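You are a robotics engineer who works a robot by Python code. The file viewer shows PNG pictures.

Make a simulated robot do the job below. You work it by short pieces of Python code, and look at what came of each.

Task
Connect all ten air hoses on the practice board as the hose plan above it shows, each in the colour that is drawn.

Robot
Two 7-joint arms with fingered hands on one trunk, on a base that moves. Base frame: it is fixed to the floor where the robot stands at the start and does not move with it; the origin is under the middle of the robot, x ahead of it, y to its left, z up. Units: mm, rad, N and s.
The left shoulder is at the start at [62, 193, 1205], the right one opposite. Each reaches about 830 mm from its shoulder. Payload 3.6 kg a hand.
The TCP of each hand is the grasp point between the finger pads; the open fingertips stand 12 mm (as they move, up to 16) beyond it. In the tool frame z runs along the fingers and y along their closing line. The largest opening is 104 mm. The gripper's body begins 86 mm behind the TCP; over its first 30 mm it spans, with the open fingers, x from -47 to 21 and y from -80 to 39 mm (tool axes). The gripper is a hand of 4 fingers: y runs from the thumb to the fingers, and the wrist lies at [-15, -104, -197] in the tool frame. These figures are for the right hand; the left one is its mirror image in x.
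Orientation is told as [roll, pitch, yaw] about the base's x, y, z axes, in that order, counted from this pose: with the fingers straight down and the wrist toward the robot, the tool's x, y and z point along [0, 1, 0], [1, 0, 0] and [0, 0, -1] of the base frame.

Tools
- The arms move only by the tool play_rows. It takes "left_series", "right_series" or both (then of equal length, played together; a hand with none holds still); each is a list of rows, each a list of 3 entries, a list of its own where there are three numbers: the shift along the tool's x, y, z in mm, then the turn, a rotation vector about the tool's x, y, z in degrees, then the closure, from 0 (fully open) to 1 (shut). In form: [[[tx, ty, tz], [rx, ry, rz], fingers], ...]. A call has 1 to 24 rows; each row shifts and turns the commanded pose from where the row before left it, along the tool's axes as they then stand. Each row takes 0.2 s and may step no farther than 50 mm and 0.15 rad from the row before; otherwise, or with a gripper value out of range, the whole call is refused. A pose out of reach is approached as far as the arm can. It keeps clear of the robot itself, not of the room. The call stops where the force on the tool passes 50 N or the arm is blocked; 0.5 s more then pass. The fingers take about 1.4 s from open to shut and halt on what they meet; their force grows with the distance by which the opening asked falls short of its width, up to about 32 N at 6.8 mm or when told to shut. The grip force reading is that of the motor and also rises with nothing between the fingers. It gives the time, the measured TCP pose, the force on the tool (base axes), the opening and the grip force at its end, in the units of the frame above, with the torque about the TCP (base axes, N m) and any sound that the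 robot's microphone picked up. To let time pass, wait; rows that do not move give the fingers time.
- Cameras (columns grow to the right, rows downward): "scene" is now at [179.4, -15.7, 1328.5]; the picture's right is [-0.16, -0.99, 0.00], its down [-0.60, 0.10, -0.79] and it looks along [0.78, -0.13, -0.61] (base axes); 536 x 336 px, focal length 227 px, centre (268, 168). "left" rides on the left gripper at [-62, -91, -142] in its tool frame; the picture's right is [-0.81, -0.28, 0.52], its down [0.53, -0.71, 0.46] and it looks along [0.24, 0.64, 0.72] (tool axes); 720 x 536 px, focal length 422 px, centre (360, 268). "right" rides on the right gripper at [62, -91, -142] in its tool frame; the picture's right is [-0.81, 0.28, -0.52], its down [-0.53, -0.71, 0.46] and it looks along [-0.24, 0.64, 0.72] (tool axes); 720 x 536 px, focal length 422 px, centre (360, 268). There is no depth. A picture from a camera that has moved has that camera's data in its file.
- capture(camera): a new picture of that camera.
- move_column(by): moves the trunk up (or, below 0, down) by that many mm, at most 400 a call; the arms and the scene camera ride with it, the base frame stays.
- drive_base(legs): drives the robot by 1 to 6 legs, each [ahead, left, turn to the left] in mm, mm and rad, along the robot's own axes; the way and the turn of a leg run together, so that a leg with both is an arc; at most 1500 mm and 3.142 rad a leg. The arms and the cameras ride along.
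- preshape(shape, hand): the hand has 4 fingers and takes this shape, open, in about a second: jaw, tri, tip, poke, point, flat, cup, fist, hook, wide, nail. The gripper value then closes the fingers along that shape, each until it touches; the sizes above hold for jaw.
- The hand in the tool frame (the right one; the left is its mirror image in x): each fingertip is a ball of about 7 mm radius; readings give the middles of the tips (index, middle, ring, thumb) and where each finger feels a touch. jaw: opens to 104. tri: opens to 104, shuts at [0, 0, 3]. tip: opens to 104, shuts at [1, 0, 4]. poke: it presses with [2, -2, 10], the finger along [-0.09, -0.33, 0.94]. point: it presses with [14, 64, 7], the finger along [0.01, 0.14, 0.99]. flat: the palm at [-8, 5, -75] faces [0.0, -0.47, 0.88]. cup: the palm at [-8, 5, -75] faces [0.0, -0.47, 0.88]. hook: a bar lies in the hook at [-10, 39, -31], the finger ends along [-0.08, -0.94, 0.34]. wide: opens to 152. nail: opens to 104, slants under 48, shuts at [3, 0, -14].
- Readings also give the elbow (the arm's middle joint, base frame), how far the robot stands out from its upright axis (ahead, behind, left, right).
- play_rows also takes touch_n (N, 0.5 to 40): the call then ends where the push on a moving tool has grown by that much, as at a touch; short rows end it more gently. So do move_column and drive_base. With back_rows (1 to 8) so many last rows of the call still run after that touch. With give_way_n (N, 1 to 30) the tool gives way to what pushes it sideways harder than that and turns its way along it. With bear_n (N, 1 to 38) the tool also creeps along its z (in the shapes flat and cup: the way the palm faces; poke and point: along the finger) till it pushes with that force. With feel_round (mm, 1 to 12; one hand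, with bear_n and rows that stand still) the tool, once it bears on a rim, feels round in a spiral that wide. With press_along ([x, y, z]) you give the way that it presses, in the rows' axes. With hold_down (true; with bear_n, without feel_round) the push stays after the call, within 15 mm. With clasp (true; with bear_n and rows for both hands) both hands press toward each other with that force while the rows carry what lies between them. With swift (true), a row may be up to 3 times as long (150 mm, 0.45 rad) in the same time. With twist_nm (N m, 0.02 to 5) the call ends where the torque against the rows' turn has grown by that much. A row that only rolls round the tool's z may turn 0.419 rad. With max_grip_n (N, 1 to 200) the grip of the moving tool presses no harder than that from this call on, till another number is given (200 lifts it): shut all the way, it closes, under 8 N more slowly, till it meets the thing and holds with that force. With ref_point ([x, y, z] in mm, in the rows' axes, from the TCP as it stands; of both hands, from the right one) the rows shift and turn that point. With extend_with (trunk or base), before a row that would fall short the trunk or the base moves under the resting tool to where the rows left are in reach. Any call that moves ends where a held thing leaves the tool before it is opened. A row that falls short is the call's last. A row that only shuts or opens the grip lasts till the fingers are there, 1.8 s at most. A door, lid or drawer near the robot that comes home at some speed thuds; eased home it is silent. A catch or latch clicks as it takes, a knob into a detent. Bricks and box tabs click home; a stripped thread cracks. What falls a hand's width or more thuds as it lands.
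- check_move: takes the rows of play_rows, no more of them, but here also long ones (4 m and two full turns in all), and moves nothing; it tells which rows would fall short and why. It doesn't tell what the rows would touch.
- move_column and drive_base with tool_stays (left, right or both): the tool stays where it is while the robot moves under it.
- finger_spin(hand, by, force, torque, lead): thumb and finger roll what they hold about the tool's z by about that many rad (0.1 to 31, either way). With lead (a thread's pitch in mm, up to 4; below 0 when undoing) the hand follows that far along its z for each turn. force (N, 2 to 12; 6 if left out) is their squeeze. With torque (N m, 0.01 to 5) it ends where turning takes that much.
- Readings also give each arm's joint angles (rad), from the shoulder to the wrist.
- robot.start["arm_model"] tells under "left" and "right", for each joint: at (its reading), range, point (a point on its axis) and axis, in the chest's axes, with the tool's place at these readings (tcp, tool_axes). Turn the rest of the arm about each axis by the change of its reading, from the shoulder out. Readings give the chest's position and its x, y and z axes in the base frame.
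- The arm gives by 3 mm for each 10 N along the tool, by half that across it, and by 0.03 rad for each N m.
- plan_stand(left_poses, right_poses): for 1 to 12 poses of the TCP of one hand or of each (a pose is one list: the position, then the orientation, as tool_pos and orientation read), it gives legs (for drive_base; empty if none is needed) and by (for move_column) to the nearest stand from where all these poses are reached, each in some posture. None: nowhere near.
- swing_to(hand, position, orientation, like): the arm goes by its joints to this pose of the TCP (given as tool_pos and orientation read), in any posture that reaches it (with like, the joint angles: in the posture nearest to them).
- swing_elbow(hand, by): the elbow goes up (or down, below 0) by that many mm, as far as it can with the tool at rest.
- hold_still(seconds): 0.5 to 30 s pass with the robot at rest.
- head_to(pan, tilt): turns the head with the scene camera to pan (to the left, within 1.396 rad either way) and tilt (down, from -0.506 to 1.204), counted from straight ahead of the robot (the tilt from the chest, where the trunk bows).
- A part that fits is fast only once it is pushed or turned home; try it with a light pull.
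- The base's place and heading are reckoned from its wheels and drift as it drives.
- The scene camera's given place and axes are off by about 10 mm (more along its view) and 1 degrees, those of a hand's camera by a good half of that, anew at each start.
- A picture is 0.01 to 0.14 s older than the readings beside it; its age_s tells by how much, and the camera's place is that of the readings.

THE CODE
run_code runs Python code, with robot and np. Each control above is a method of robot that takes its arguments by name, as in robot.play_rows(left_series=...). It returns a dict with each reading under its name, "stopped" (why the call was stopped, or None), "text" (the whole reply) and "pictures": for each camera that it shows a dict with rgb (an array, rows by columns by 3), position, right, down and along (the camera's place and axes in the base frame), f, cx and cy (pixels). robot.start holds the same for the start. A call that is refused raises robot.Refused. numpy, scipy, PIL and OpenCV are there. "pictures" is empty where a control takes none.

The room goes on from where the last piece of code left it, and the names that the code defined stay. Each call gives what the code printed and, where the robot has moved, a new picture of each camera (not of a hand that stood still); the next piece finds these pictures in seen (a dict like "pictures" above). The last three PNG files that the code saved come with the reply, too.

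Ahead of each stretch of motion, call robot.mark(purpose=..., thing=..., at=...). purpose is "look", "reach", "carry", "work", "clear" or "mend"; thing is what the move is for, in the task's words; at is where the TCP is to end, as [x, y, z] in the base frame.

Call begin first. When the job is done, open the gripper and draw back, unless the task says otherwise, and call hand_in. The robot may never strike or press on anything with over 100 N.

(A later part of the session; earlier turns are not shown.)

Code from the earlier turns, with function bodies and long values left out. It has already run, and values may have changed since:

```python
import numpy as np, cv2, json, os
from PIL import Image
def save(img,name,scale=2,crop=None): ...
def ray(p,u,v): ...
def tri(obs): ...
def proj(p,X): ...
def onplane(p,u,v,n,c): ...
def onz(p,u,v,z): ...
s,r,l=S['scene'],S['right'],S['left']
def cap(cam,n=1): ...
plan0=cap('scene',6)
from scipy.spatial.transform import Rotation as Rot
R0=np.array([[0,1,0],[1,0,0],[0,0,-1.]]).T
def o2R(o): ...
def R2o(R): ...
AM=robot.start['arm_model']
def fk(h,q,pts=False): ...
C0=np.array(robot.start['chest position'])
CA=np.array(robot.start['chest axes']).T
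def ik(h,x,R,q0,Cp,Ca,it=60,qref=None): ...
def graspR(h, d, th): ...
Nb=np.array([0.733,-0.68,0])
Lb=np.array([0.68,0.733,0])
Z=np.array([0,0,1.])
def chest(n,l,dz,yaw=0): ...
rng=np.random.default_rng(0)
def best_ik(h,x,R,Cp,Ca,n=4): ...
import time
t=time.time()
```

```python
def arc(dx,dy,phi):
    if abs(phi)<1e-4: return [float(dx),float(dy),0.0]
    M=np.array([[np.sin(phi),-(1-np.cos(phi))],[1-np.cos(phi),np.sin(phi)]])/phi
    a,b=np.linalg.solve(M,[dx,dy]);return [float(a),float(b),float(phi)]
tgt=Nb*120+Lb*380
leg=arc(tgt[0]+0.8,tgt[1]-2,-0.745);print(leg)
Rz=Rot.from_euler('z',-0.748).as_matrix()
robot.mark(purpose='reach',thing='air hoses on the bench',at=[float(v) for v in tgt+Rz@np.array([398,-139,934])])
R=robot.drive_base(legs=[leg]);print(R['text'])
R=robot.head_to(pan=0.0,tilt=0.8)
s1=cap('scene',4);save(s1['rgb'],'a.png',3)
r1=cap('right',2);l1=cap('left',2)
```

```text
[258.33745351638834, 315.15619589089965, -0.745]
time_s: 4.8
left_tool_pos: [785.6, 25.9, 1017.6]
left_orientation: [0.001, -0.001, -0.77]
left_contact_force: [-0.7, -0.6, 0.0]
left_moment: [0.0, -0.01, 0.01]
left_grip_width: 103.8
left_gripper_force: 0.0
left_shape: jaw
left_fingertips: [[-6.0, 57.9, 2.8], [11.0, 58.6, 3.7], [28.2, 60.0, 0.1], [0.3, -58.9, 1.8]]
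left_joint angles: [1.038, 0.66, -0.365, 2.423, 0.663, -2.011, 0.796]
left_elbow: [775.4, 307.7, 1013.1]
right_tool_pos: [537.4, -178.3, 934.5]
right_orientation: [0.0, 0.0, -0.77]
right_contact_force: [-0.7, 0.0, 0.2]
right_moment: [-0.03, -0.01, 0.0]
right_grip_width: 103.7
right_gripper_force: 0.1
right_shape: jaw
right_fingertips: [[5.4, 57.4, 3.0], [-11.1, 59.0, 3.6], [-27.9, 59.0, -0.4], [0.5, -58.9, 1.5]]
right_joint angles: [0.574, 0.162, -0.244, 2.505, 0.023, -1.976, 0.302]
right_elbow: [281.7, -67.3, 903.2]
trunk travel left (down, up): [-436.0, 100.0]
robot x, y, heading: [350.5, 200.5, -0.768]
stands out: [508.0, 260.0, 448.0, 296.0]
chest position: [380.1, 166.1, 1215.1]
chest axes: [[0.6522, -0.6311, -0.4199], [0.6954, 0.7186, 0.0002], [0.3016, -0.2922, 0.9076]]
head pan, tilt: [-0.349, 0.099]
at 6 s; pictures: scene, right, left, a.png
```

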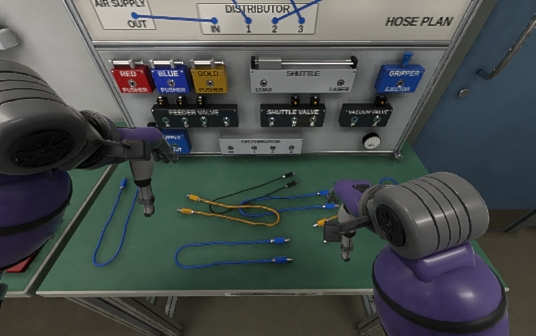

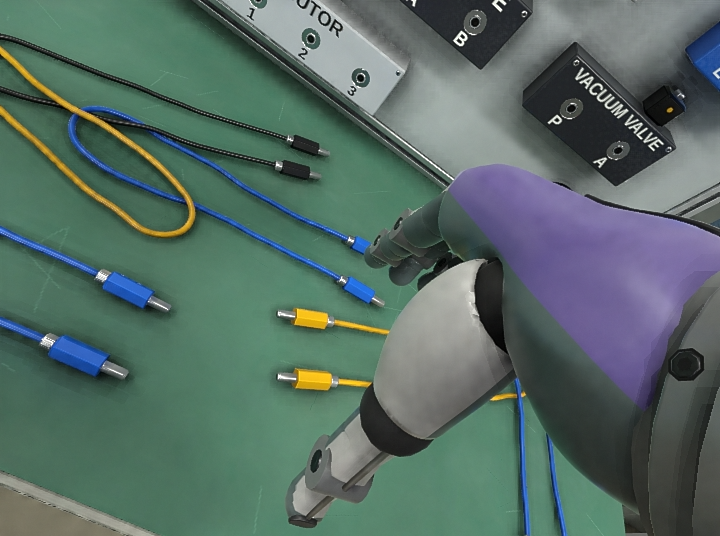

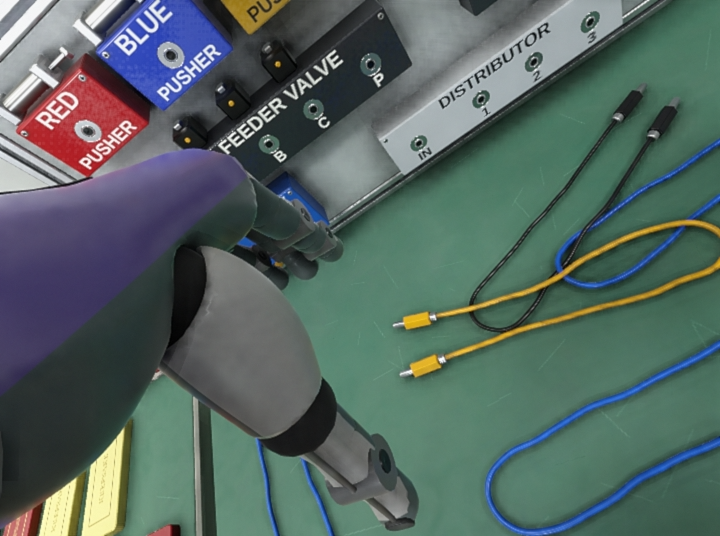

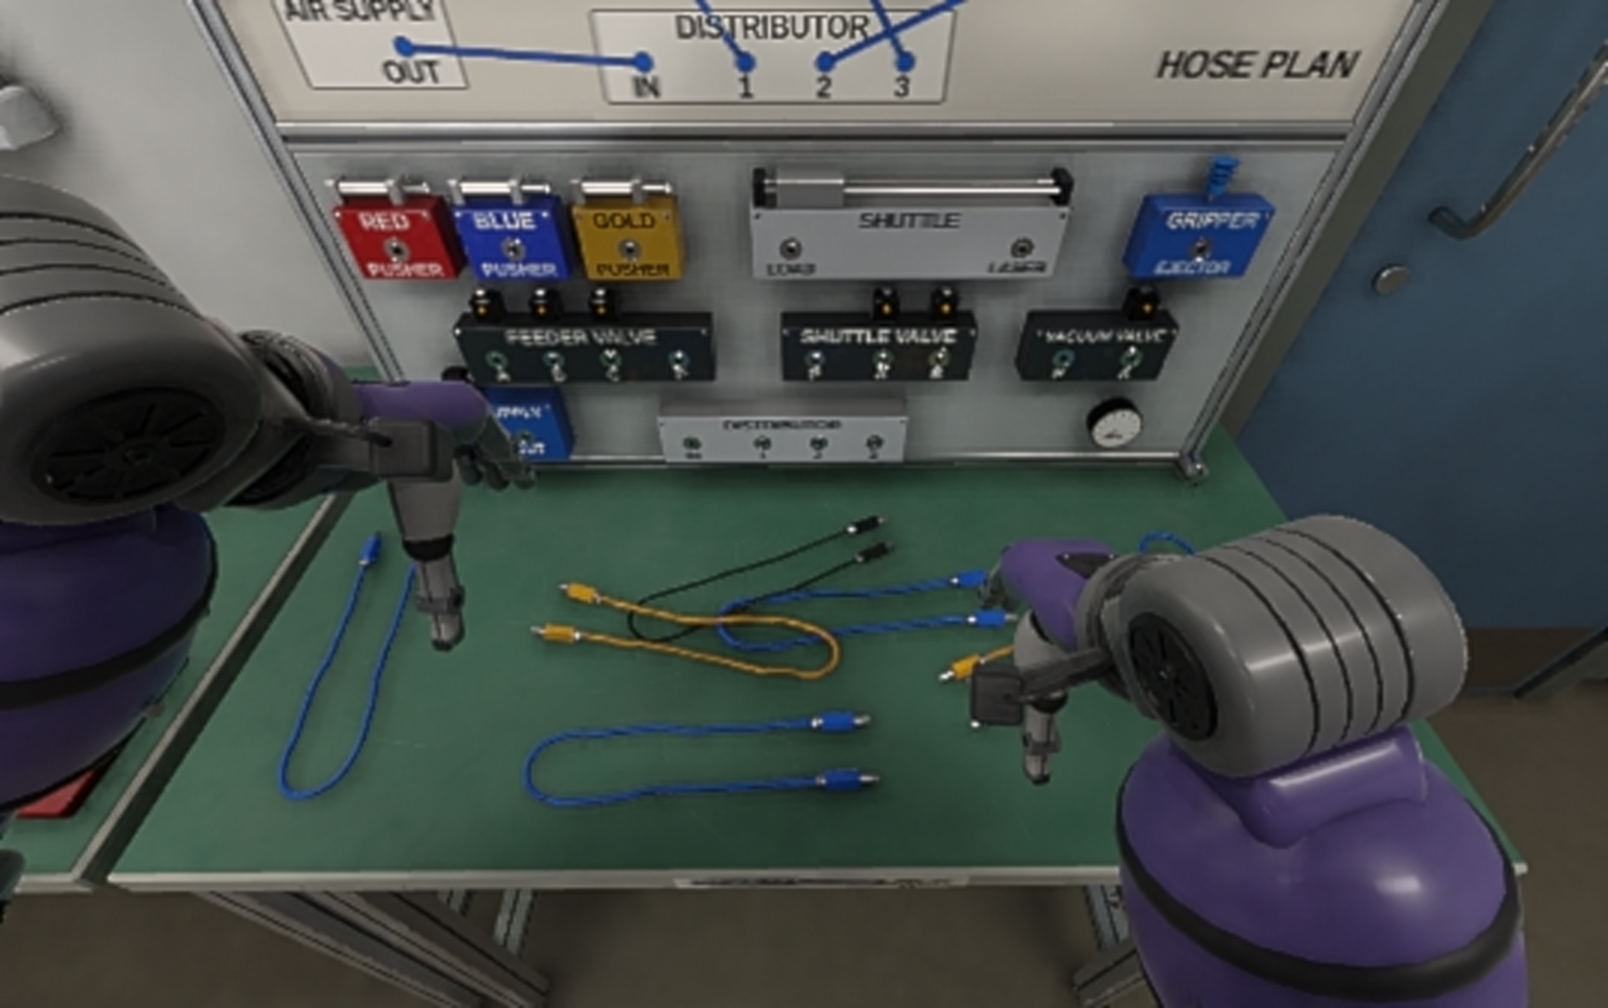

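```python
HD=-0.768
Nb=np.array([np.cos(HD),np.sin(HD),0]);Lb=np.array([-np.sin(HD),np.cos(HD),0]);O=np.array([350.5,200.5,0])
B=np.array([Nb,Lb,Z]).T
def toB(X): return B.T@(np.array(X,float)-O)
def frB(x): return O+B@np.array(x,float)
def ortho(p,z=812,n0=280,n1=780,l0=-520,l1=520,k=1.5):
    ll,nn=np.meshgrid(np.arange(l1,l0,-1/k),np.arange(n1,n0,-1/k))
    X=O+nn[...,None]*Nb+ll[...,None]*Lb+z*Z-p['position']
    d=X@p['along'];d[d<1]=1e-3
    u=p['cx']+p['f']*(X@p['right'])/d;v=p['cy']+p['f']*(X@p['down'])/d
    im=cv2.remap(np.ascontiguousarray(p['rgb']),(u-.5).astype(np.float32),(v-.5).astype(np.float32),cv2.INTER_CUBIC)
    st=50 if k<3 else 10
    for a in range(int(np.ceil(l0/st))*st,int(l1),st):
        x=int((l1-a)*k);cv2.line(im,(x,0),(x,8),(255,255,255),1);cv2.putText(im,str(a),(x-12,22),0,0.4,(255,255,255),1)
    for a in range(int(np.ceil(n0/st))*st,int(n1),st):
        y=int((n1-a)*k);cv2.line(im,(0,y),(8,y),(255,255,255),1);cv2.putText(im,str(a),(10,y+4),0,0.4,(255,255,255),1)
    return im
for nm,p in zip('abc',(s1,r1,l1)): Image.fromarray(ortho(p)).save(nm+'.png')
```

```text
at 6 s; pictures: a.png, b.png, c.png
```

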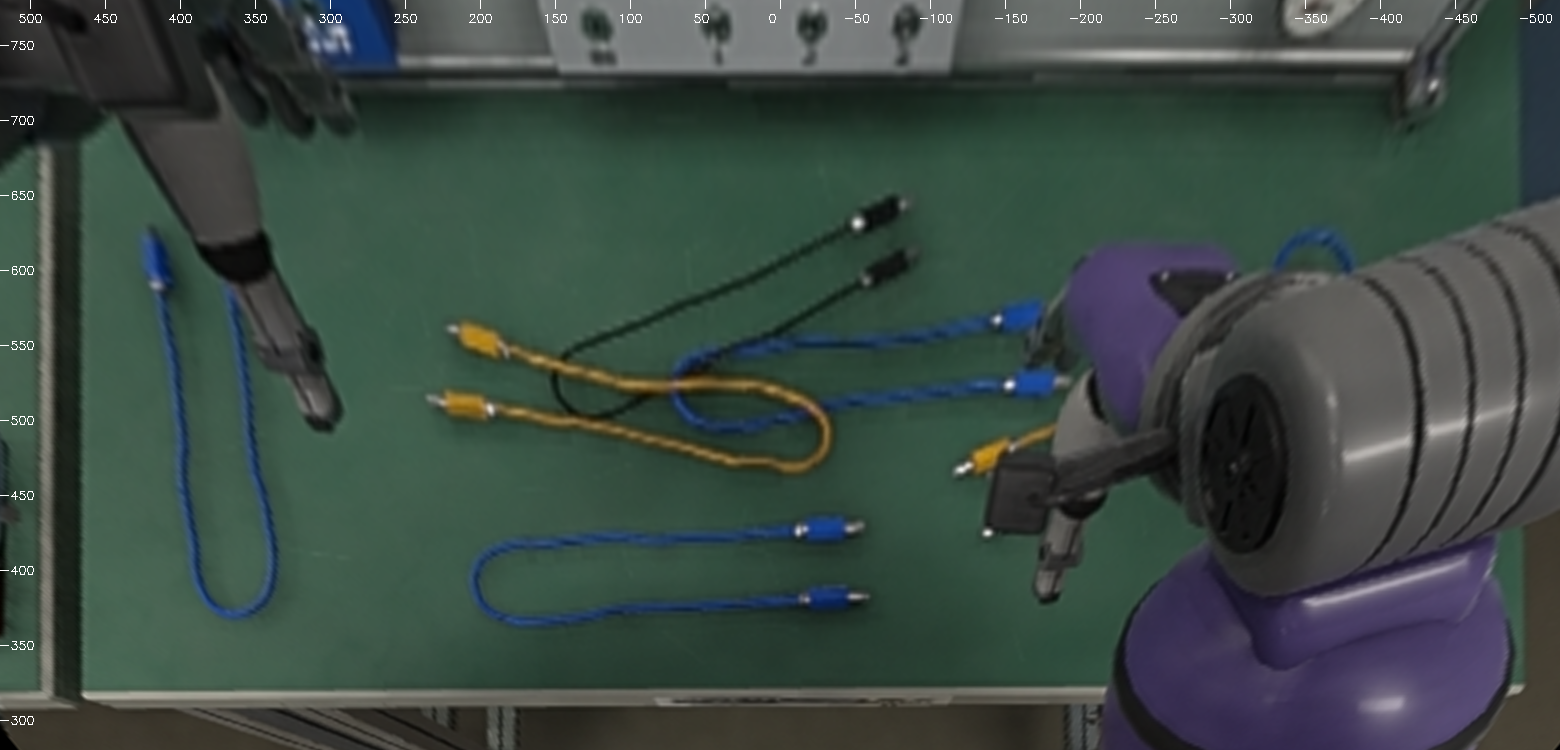

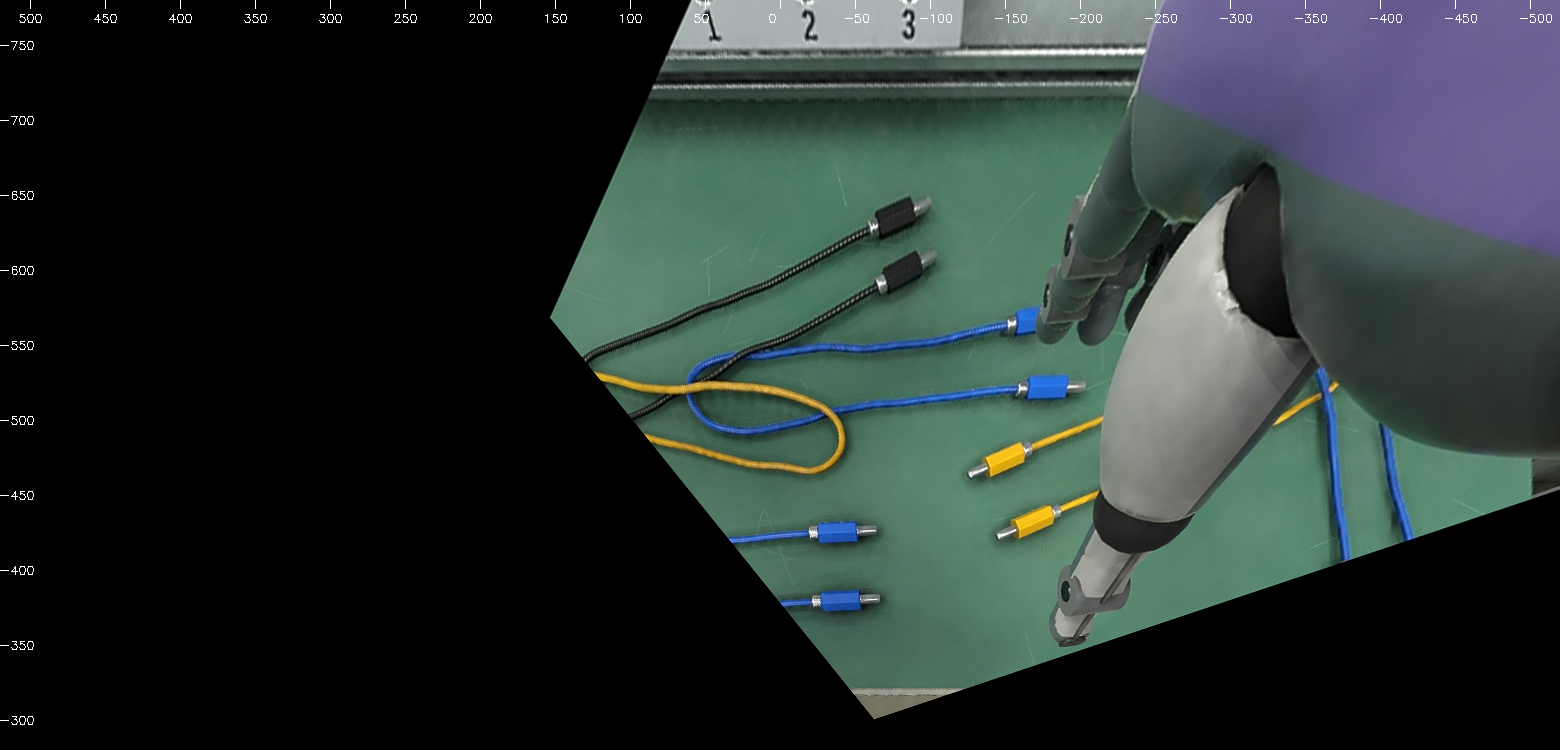

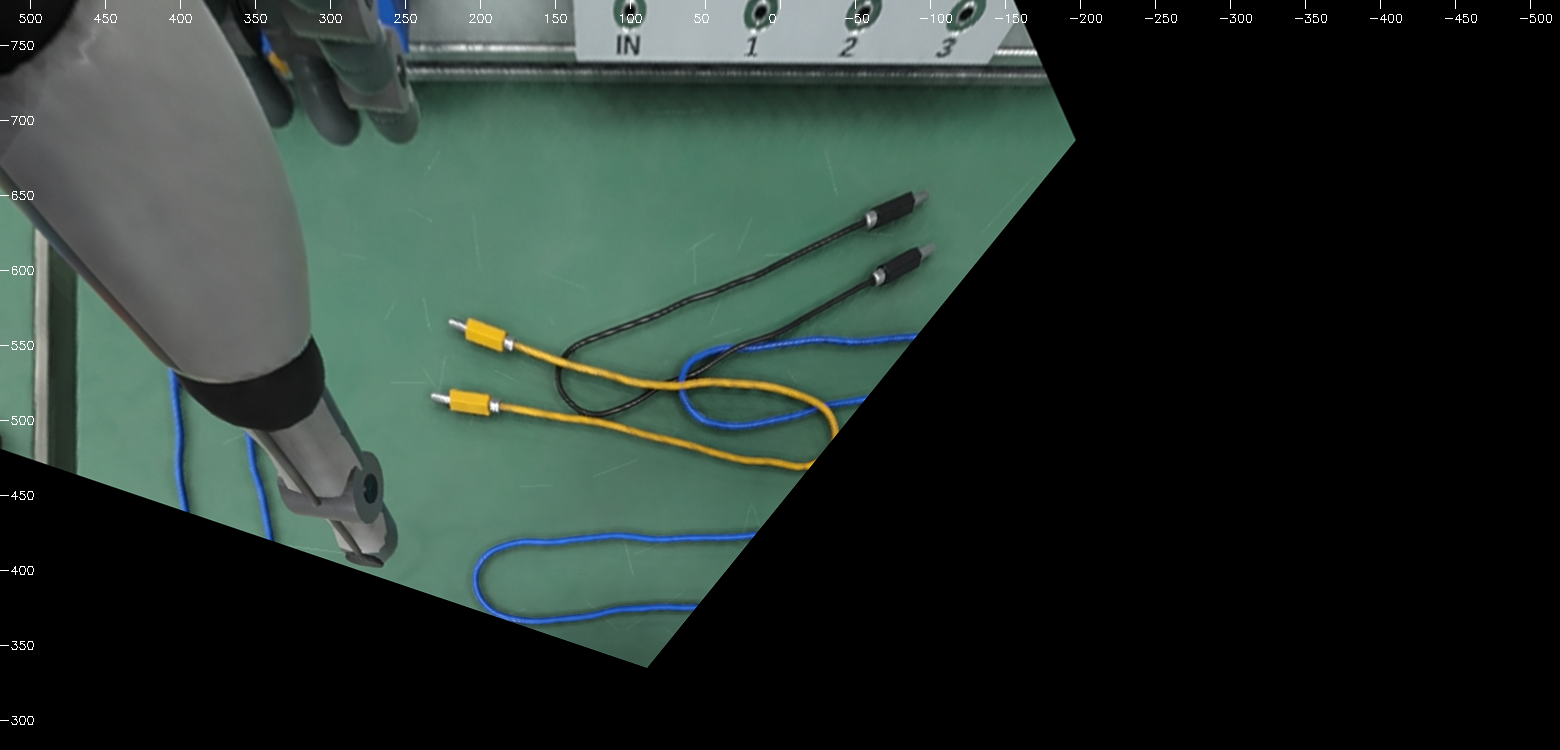

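```python
robot.mark(purpose='look',thing='the other three air hoses',at=[537,-178,934])
robot.head_to(pan=-1.1,tilt=0.6)
s2=cap('scene',4);save(s2['rgb'],'a.png',3)
```

```text
at 8 s; pictures: scene, a.png
```

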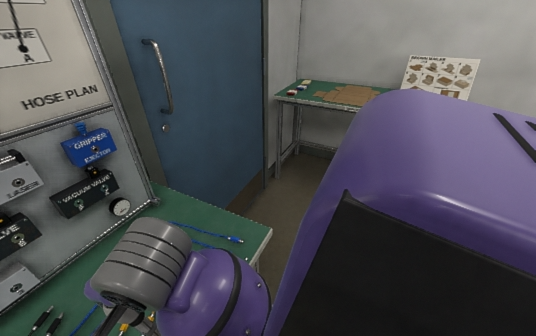

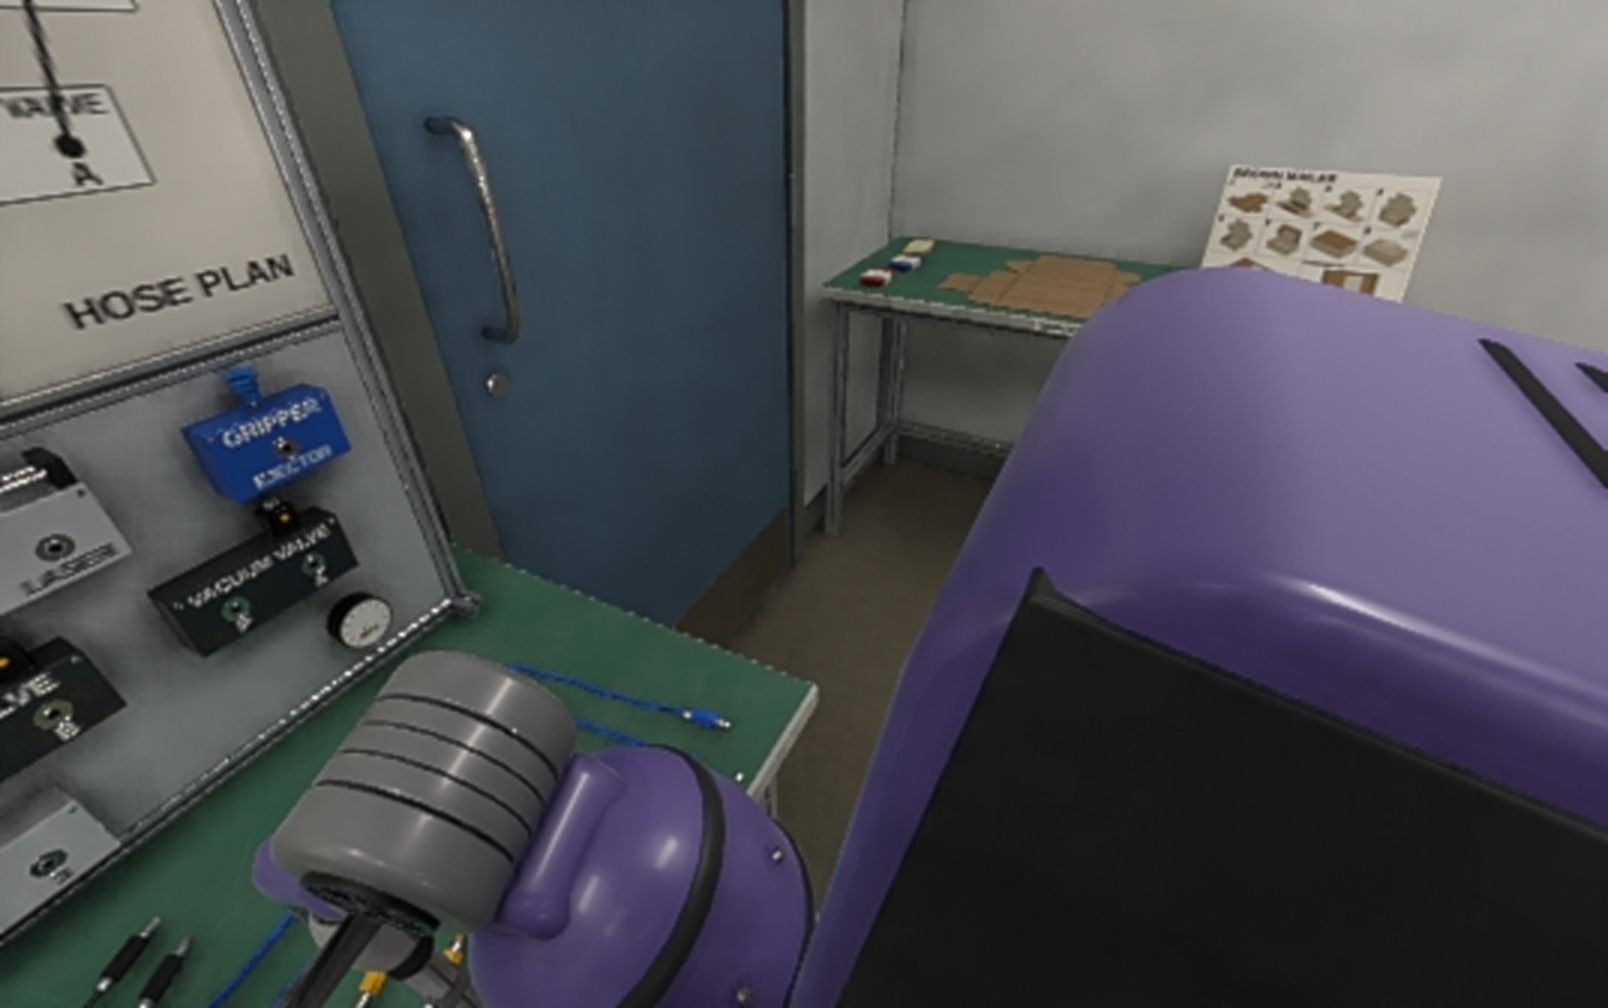

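```python
robot.head_to(pan=1.25,tilt=0.35)
s3=cap('scene',4);save(s3['rgb'],'a.png',3)
```

```text
at 11 s; pictures: scene, a.png
```

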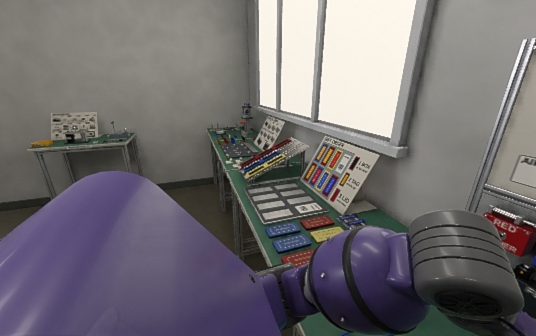

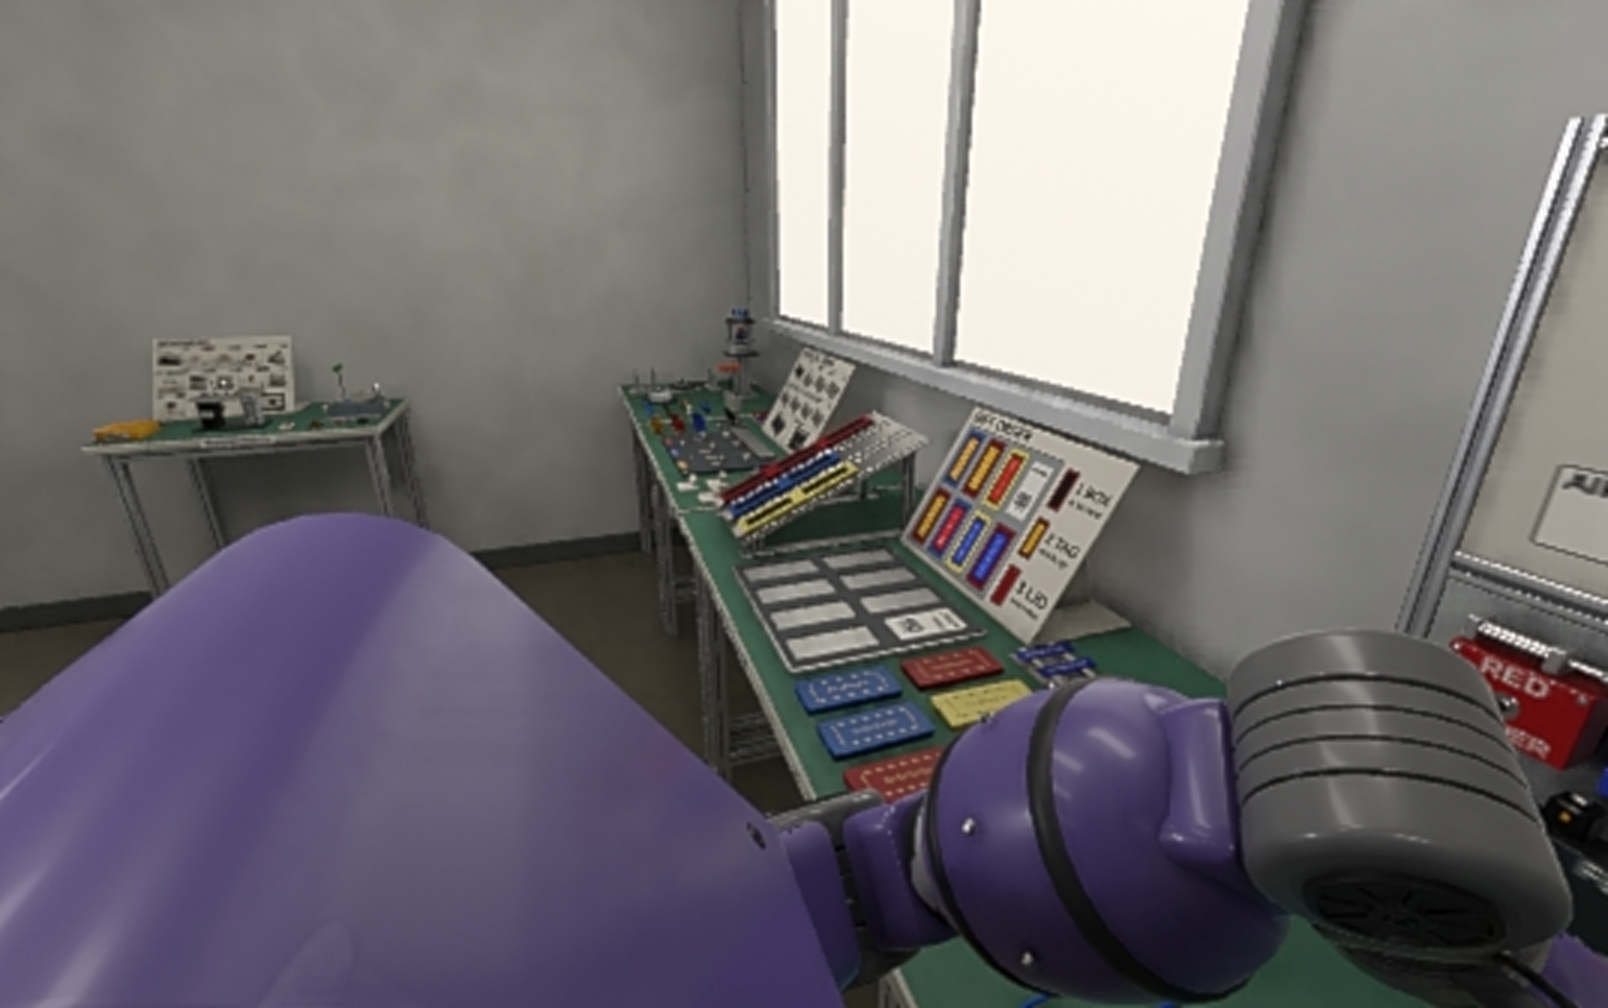

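```python
save(s3['rgb'],'a.png',8,(15,100,150,170))
save(s3['rgb'],'b.png',7,(195,95,395,240))
save(l1['rgb'],'c.png',6,(200,160,400,300))
```

```text
at 11 s; pictures: a.png, b.png, c.png
```

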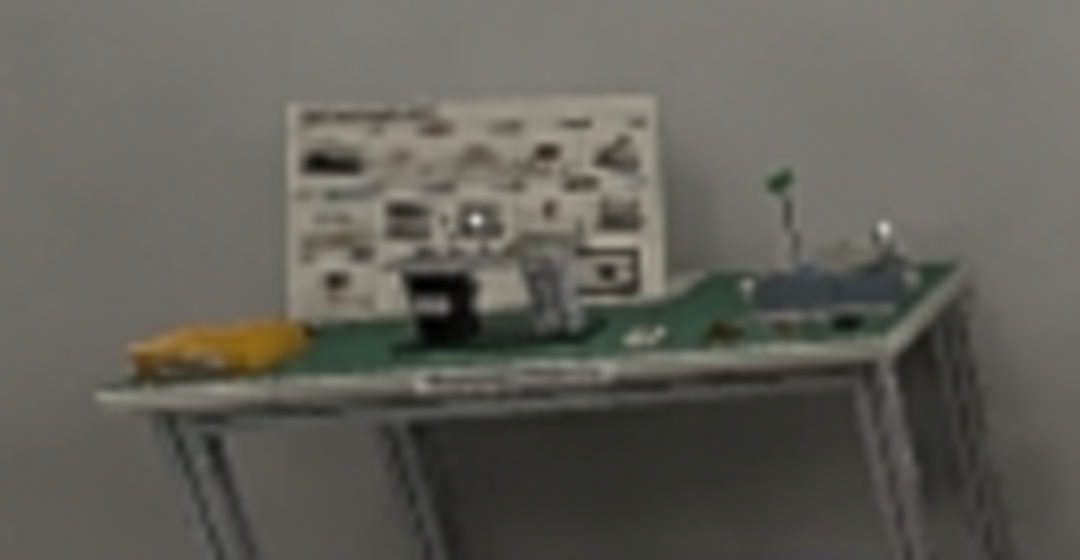

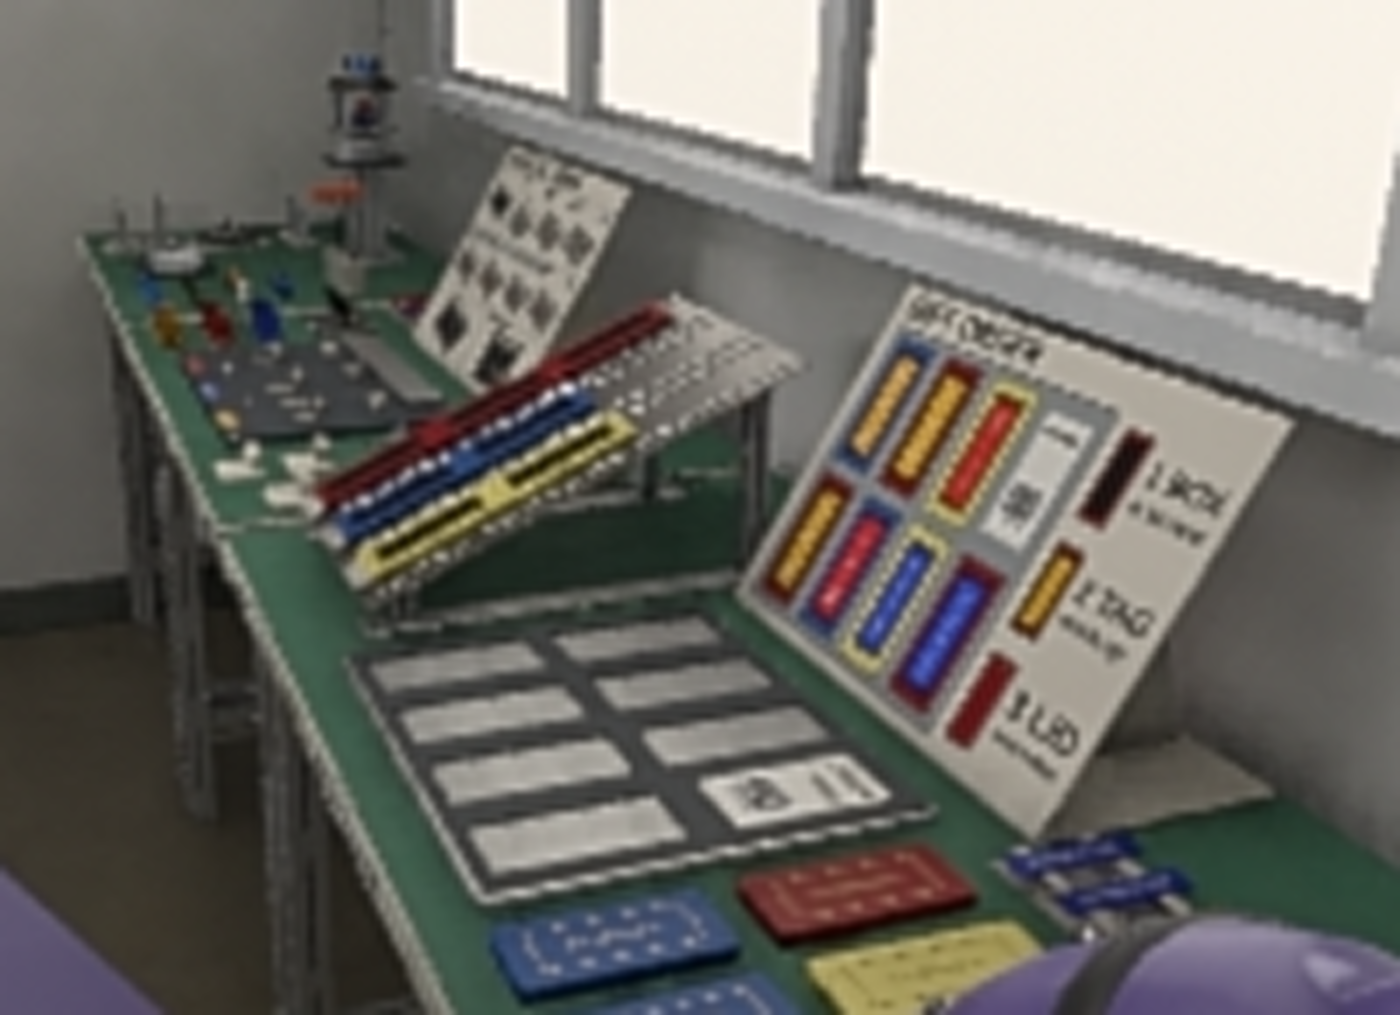

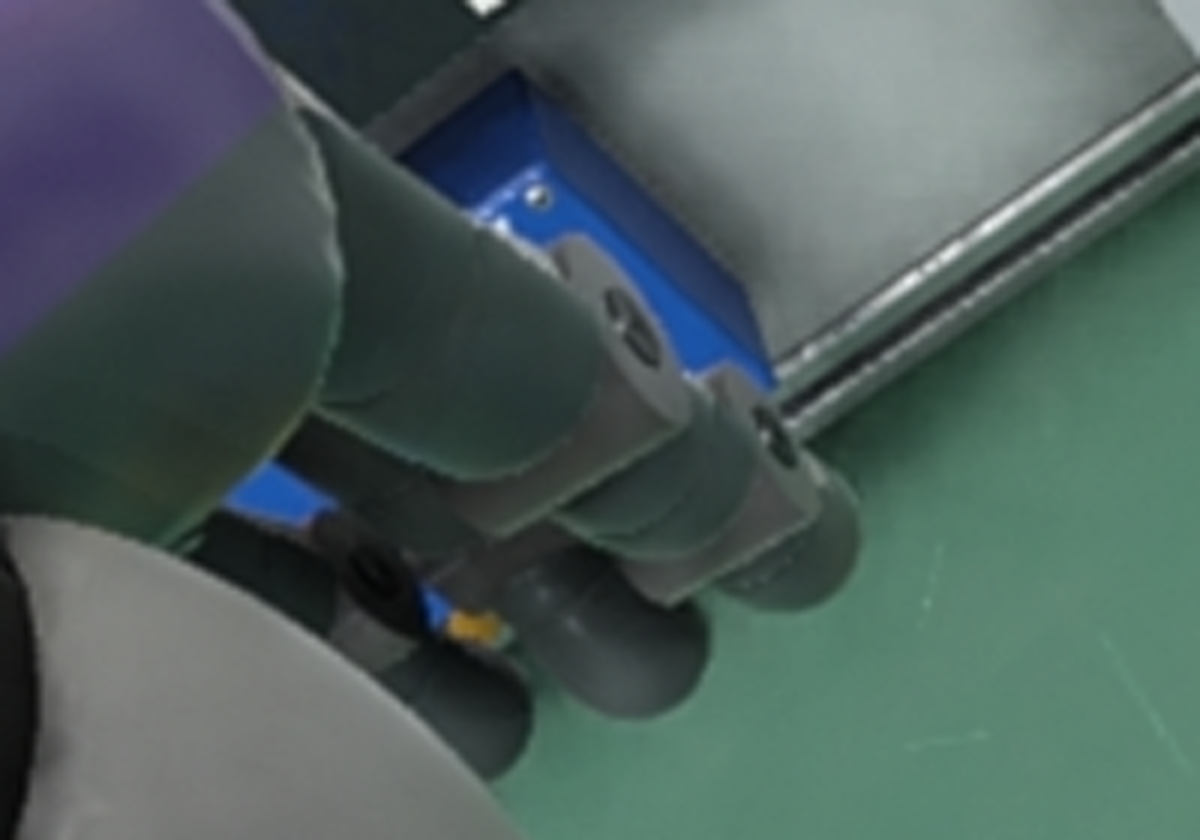

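```python
def tiles(items,name,hw=20,sc=6,cols=6):
    T=[]
    for lab,p,u,v in items:
        M=np.array([[sc,0,-(u-hw)*sc+(sc-1)/2],[0,sc,-(v-hw)*sc+(sc-1)/2]],float)
        t=cv2.warpAffine(np.ascontiguousarray(p['rgb']),M,(2*hw*sc,2*hw*sc),flags=cv2.INTER_CUBIC)
        c=hw*sc
        for a,b in [((c-10,c),(c-3,c)),((c+3,c),(c+10,c)),((c,c-10),(c,c-3)),((c,c+3),(c,c+10))]: cv2.line(t,a,b,(255,0,0),1)
        cv2.putText(t,lab,(3,14),0,0.5,(255,255,0),1);T.append(t)
    while len(T)%cols:T.append(np.zeros_like(T[0]))
    Image.fromarray(np.vstack([np.hstack(T[i:i+cols]) for i in range(0,len(T),cols)])).save(name)
ob={'l1':dict(RED=(88,131),BLUE=(170,54),fB=(269,144),fC=(314,108),fP=(371,63),IN=(418,143),d1=(482,99),d2=(534,61),d3=(590,20)),
'r1':dict(d2=(311,38),d3=(360,77),sB=(475,21),vP=(571,108),vA=(618,150)),
'r':dict(IN=(479,60),d1=(504,100),d2=(526,133),d3=(549,168),sP=(593,69),sA=(623,111),sB=(651,148))}
PIC=dict(l1=l1,r1=r1,r=r,s1=s1,s=s,l=l,s2=s2,plan0=plan0)
tiles([(k+' '+n,PIC[k],u,v) for k in ob for n,(u,v) in ob[k].items()],'a.png')
save(s1['rgb'],'b.png',5,(105,50,430,165))
```

```text
at 11 s; pictures: a.png, b.png
```

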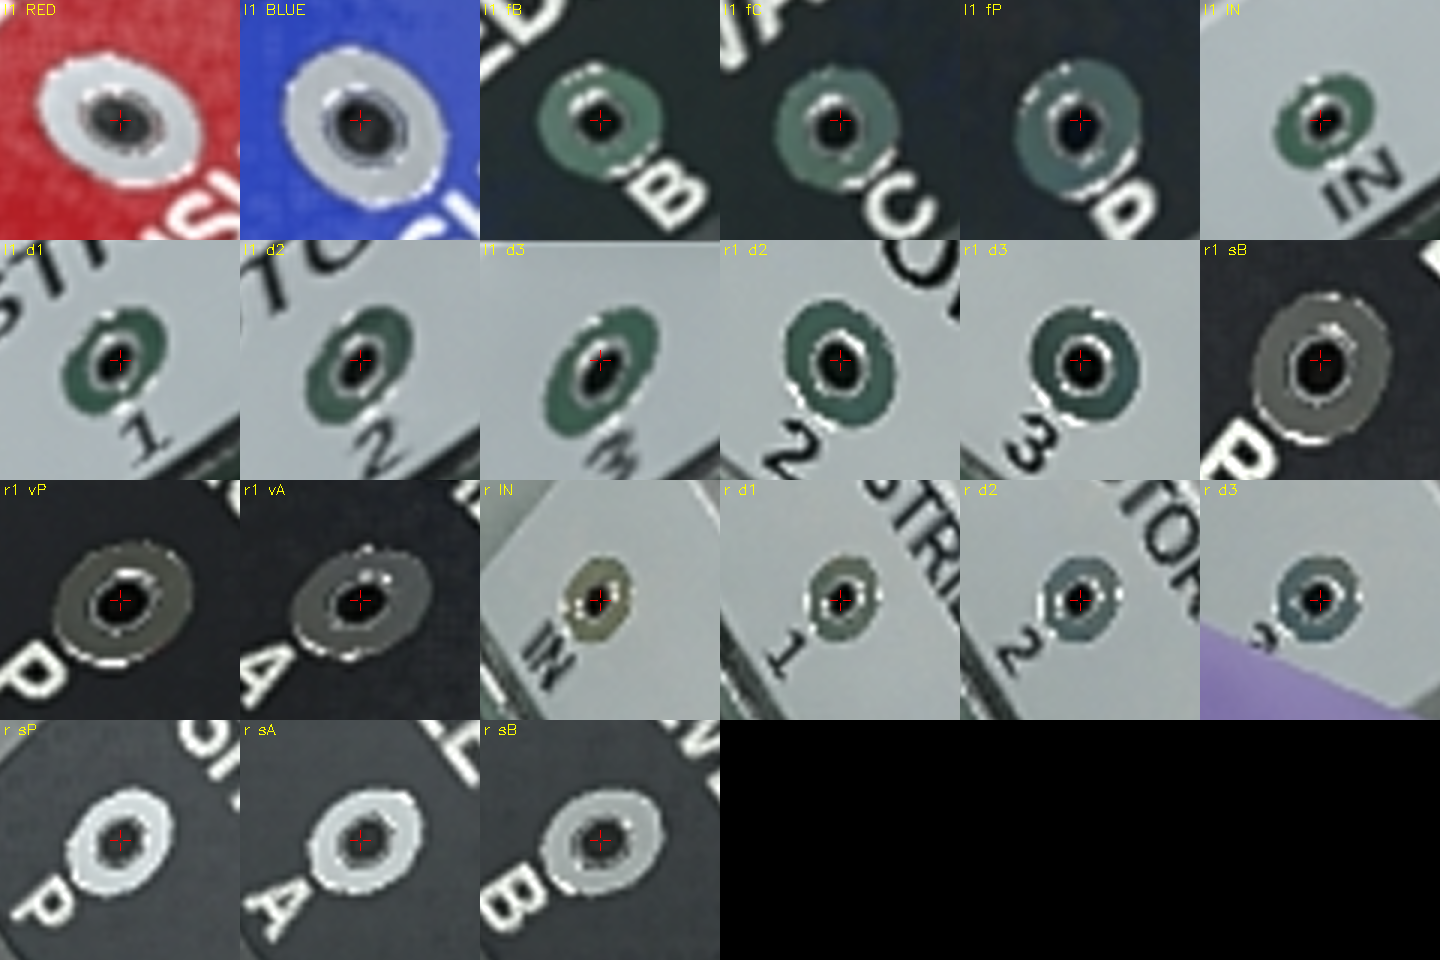

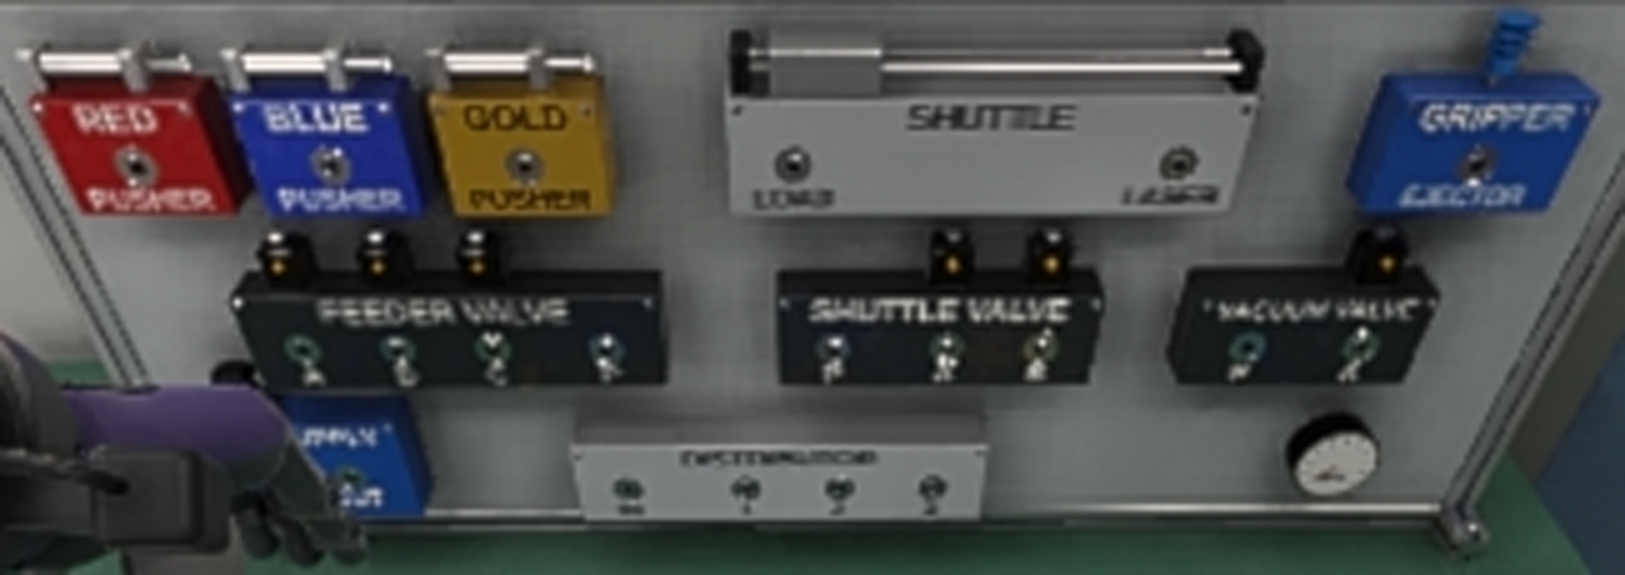

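```python
from scipy import ndimage as ndi
def hole(p,u,v,rad):
    g=p['rgb'].astype(float).mean(2);hw=int(rad*2.2+3);sc=6
    M=np.array([[sc,0,-(u-hw)*sc+(sc-1)/2],[0,sc,-(v-hw)*sc+(sc-1)/2]],float)
    t=cv2.warpAffine(g,M,(2*hw*sc,2*hw*sc),flags=cv2.INTER_LINEAR,borderMode=cv2.BORDER_REPLICATE)
    yy,xx=np.mgrid[:t.shape[0],:t.shape[1]]+.5;c=hw*sc;rr=np.hypot(xx-c,yy-c)/sc
    ts=ndi.gaussian_filter(t,rad*sc*.3);i=np.argmin(np.where(rr<rad*1.0,ts,1e9));y0,x0=np.unravel_index(i,t.shape)
    lo=ts[y0,x0];rr=np.hypot(xx-x0,yy-y0)/sc;hi=np.percentile(t[(rr>rad*1.2)&(rr<rad*1.9)],35)
    lab,_=ndi.label((t<(lo+hi)/2)&(rr<rad*1.7));m=lab==lab[y0,x0]
    return (u+(xx[m].mean()-c)/sc,v+(yy[m].mean()-c)/sc)
OBS=[] # (picname, point, u, v, sigma)
for k in ob:
    for n,(u,v) in ob[k].items():
        d=np.linalg.norm(onplane(PIC[k],u,v,Nb,Nb@O+710)-PIC[k]['position'])
        uu,vv=hole(PIC[k],u,v,3.3*422/d);OBS.append((k,n,uu,vv,0.4))
tiles([(k+' '+n,PIC[k],u,v) for k,n,u,v,_ in OBS],'a.png')
sc1=dict(RED=(135,165),BLUE=(330,164),GOLD=(524,164),LOAD=(793,163),LASER=(1179,162),GRIP=(1477,162),fA=(303,351),fB=(398,351),fC=(494,350),fP=(607,350),sP=(834,349),sA=(947,349),sB=(1041,348),vP=(1248,348),vA=(1361,348),OUT=(347,479),IN=(628,488),d1=(746,488),d2=(839,488),d3=(932,487))
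for n,(u,v) in sc1.items(): OBS.append(('s1',n,105+u/5,50+v/5,0.4))
for n,(u,v) in dict(RED=(708,233),BLUE=(765,247),GOLD=(831,260),LOAD=(931,283),LASER=(1108,320),GRIP=(1279,355),sP=(937,378),sB=(1033,402),vP=(1143,431),vA=(1213,449),OUT=(742,384),IN=(843,420),d1=(891,435),d2=(932,448),d3=(975,463),fP=(846,349)).items(): OBS.append(('s',n,u/3,v/3,0.6))
for n,(u,v) in dict(LASER=(55,548),GRIP=(286,446),vP=(236,609),vA=(315,565),sB=(53,714),d3=(48,864)).items(): OBS.append(('s2',n,u/3,v/3,0.6))
for n,(u,v) in dict(RED=(110,143),BLUE=(229,162),GOLD=(356,185),LOAD=(555,218),LASER=(889,274),GRIP=(1201,328),sB=(788,446),vP=(1013,495),OUT=(178,440),IN=(399,519),d1=(507,548),d2=(598,572),d3=(693,598)).items(): OBS.append(('plan0',n,170+u/6,205+v/6,0.6))
save(r1['rgb'],'b.png',6,(270,190,450,320));save(r1['rgb'],'c.png',6,(250,440,400,536))
```

```text
at 11 s; pictures: a.png, b.png, c.png
```

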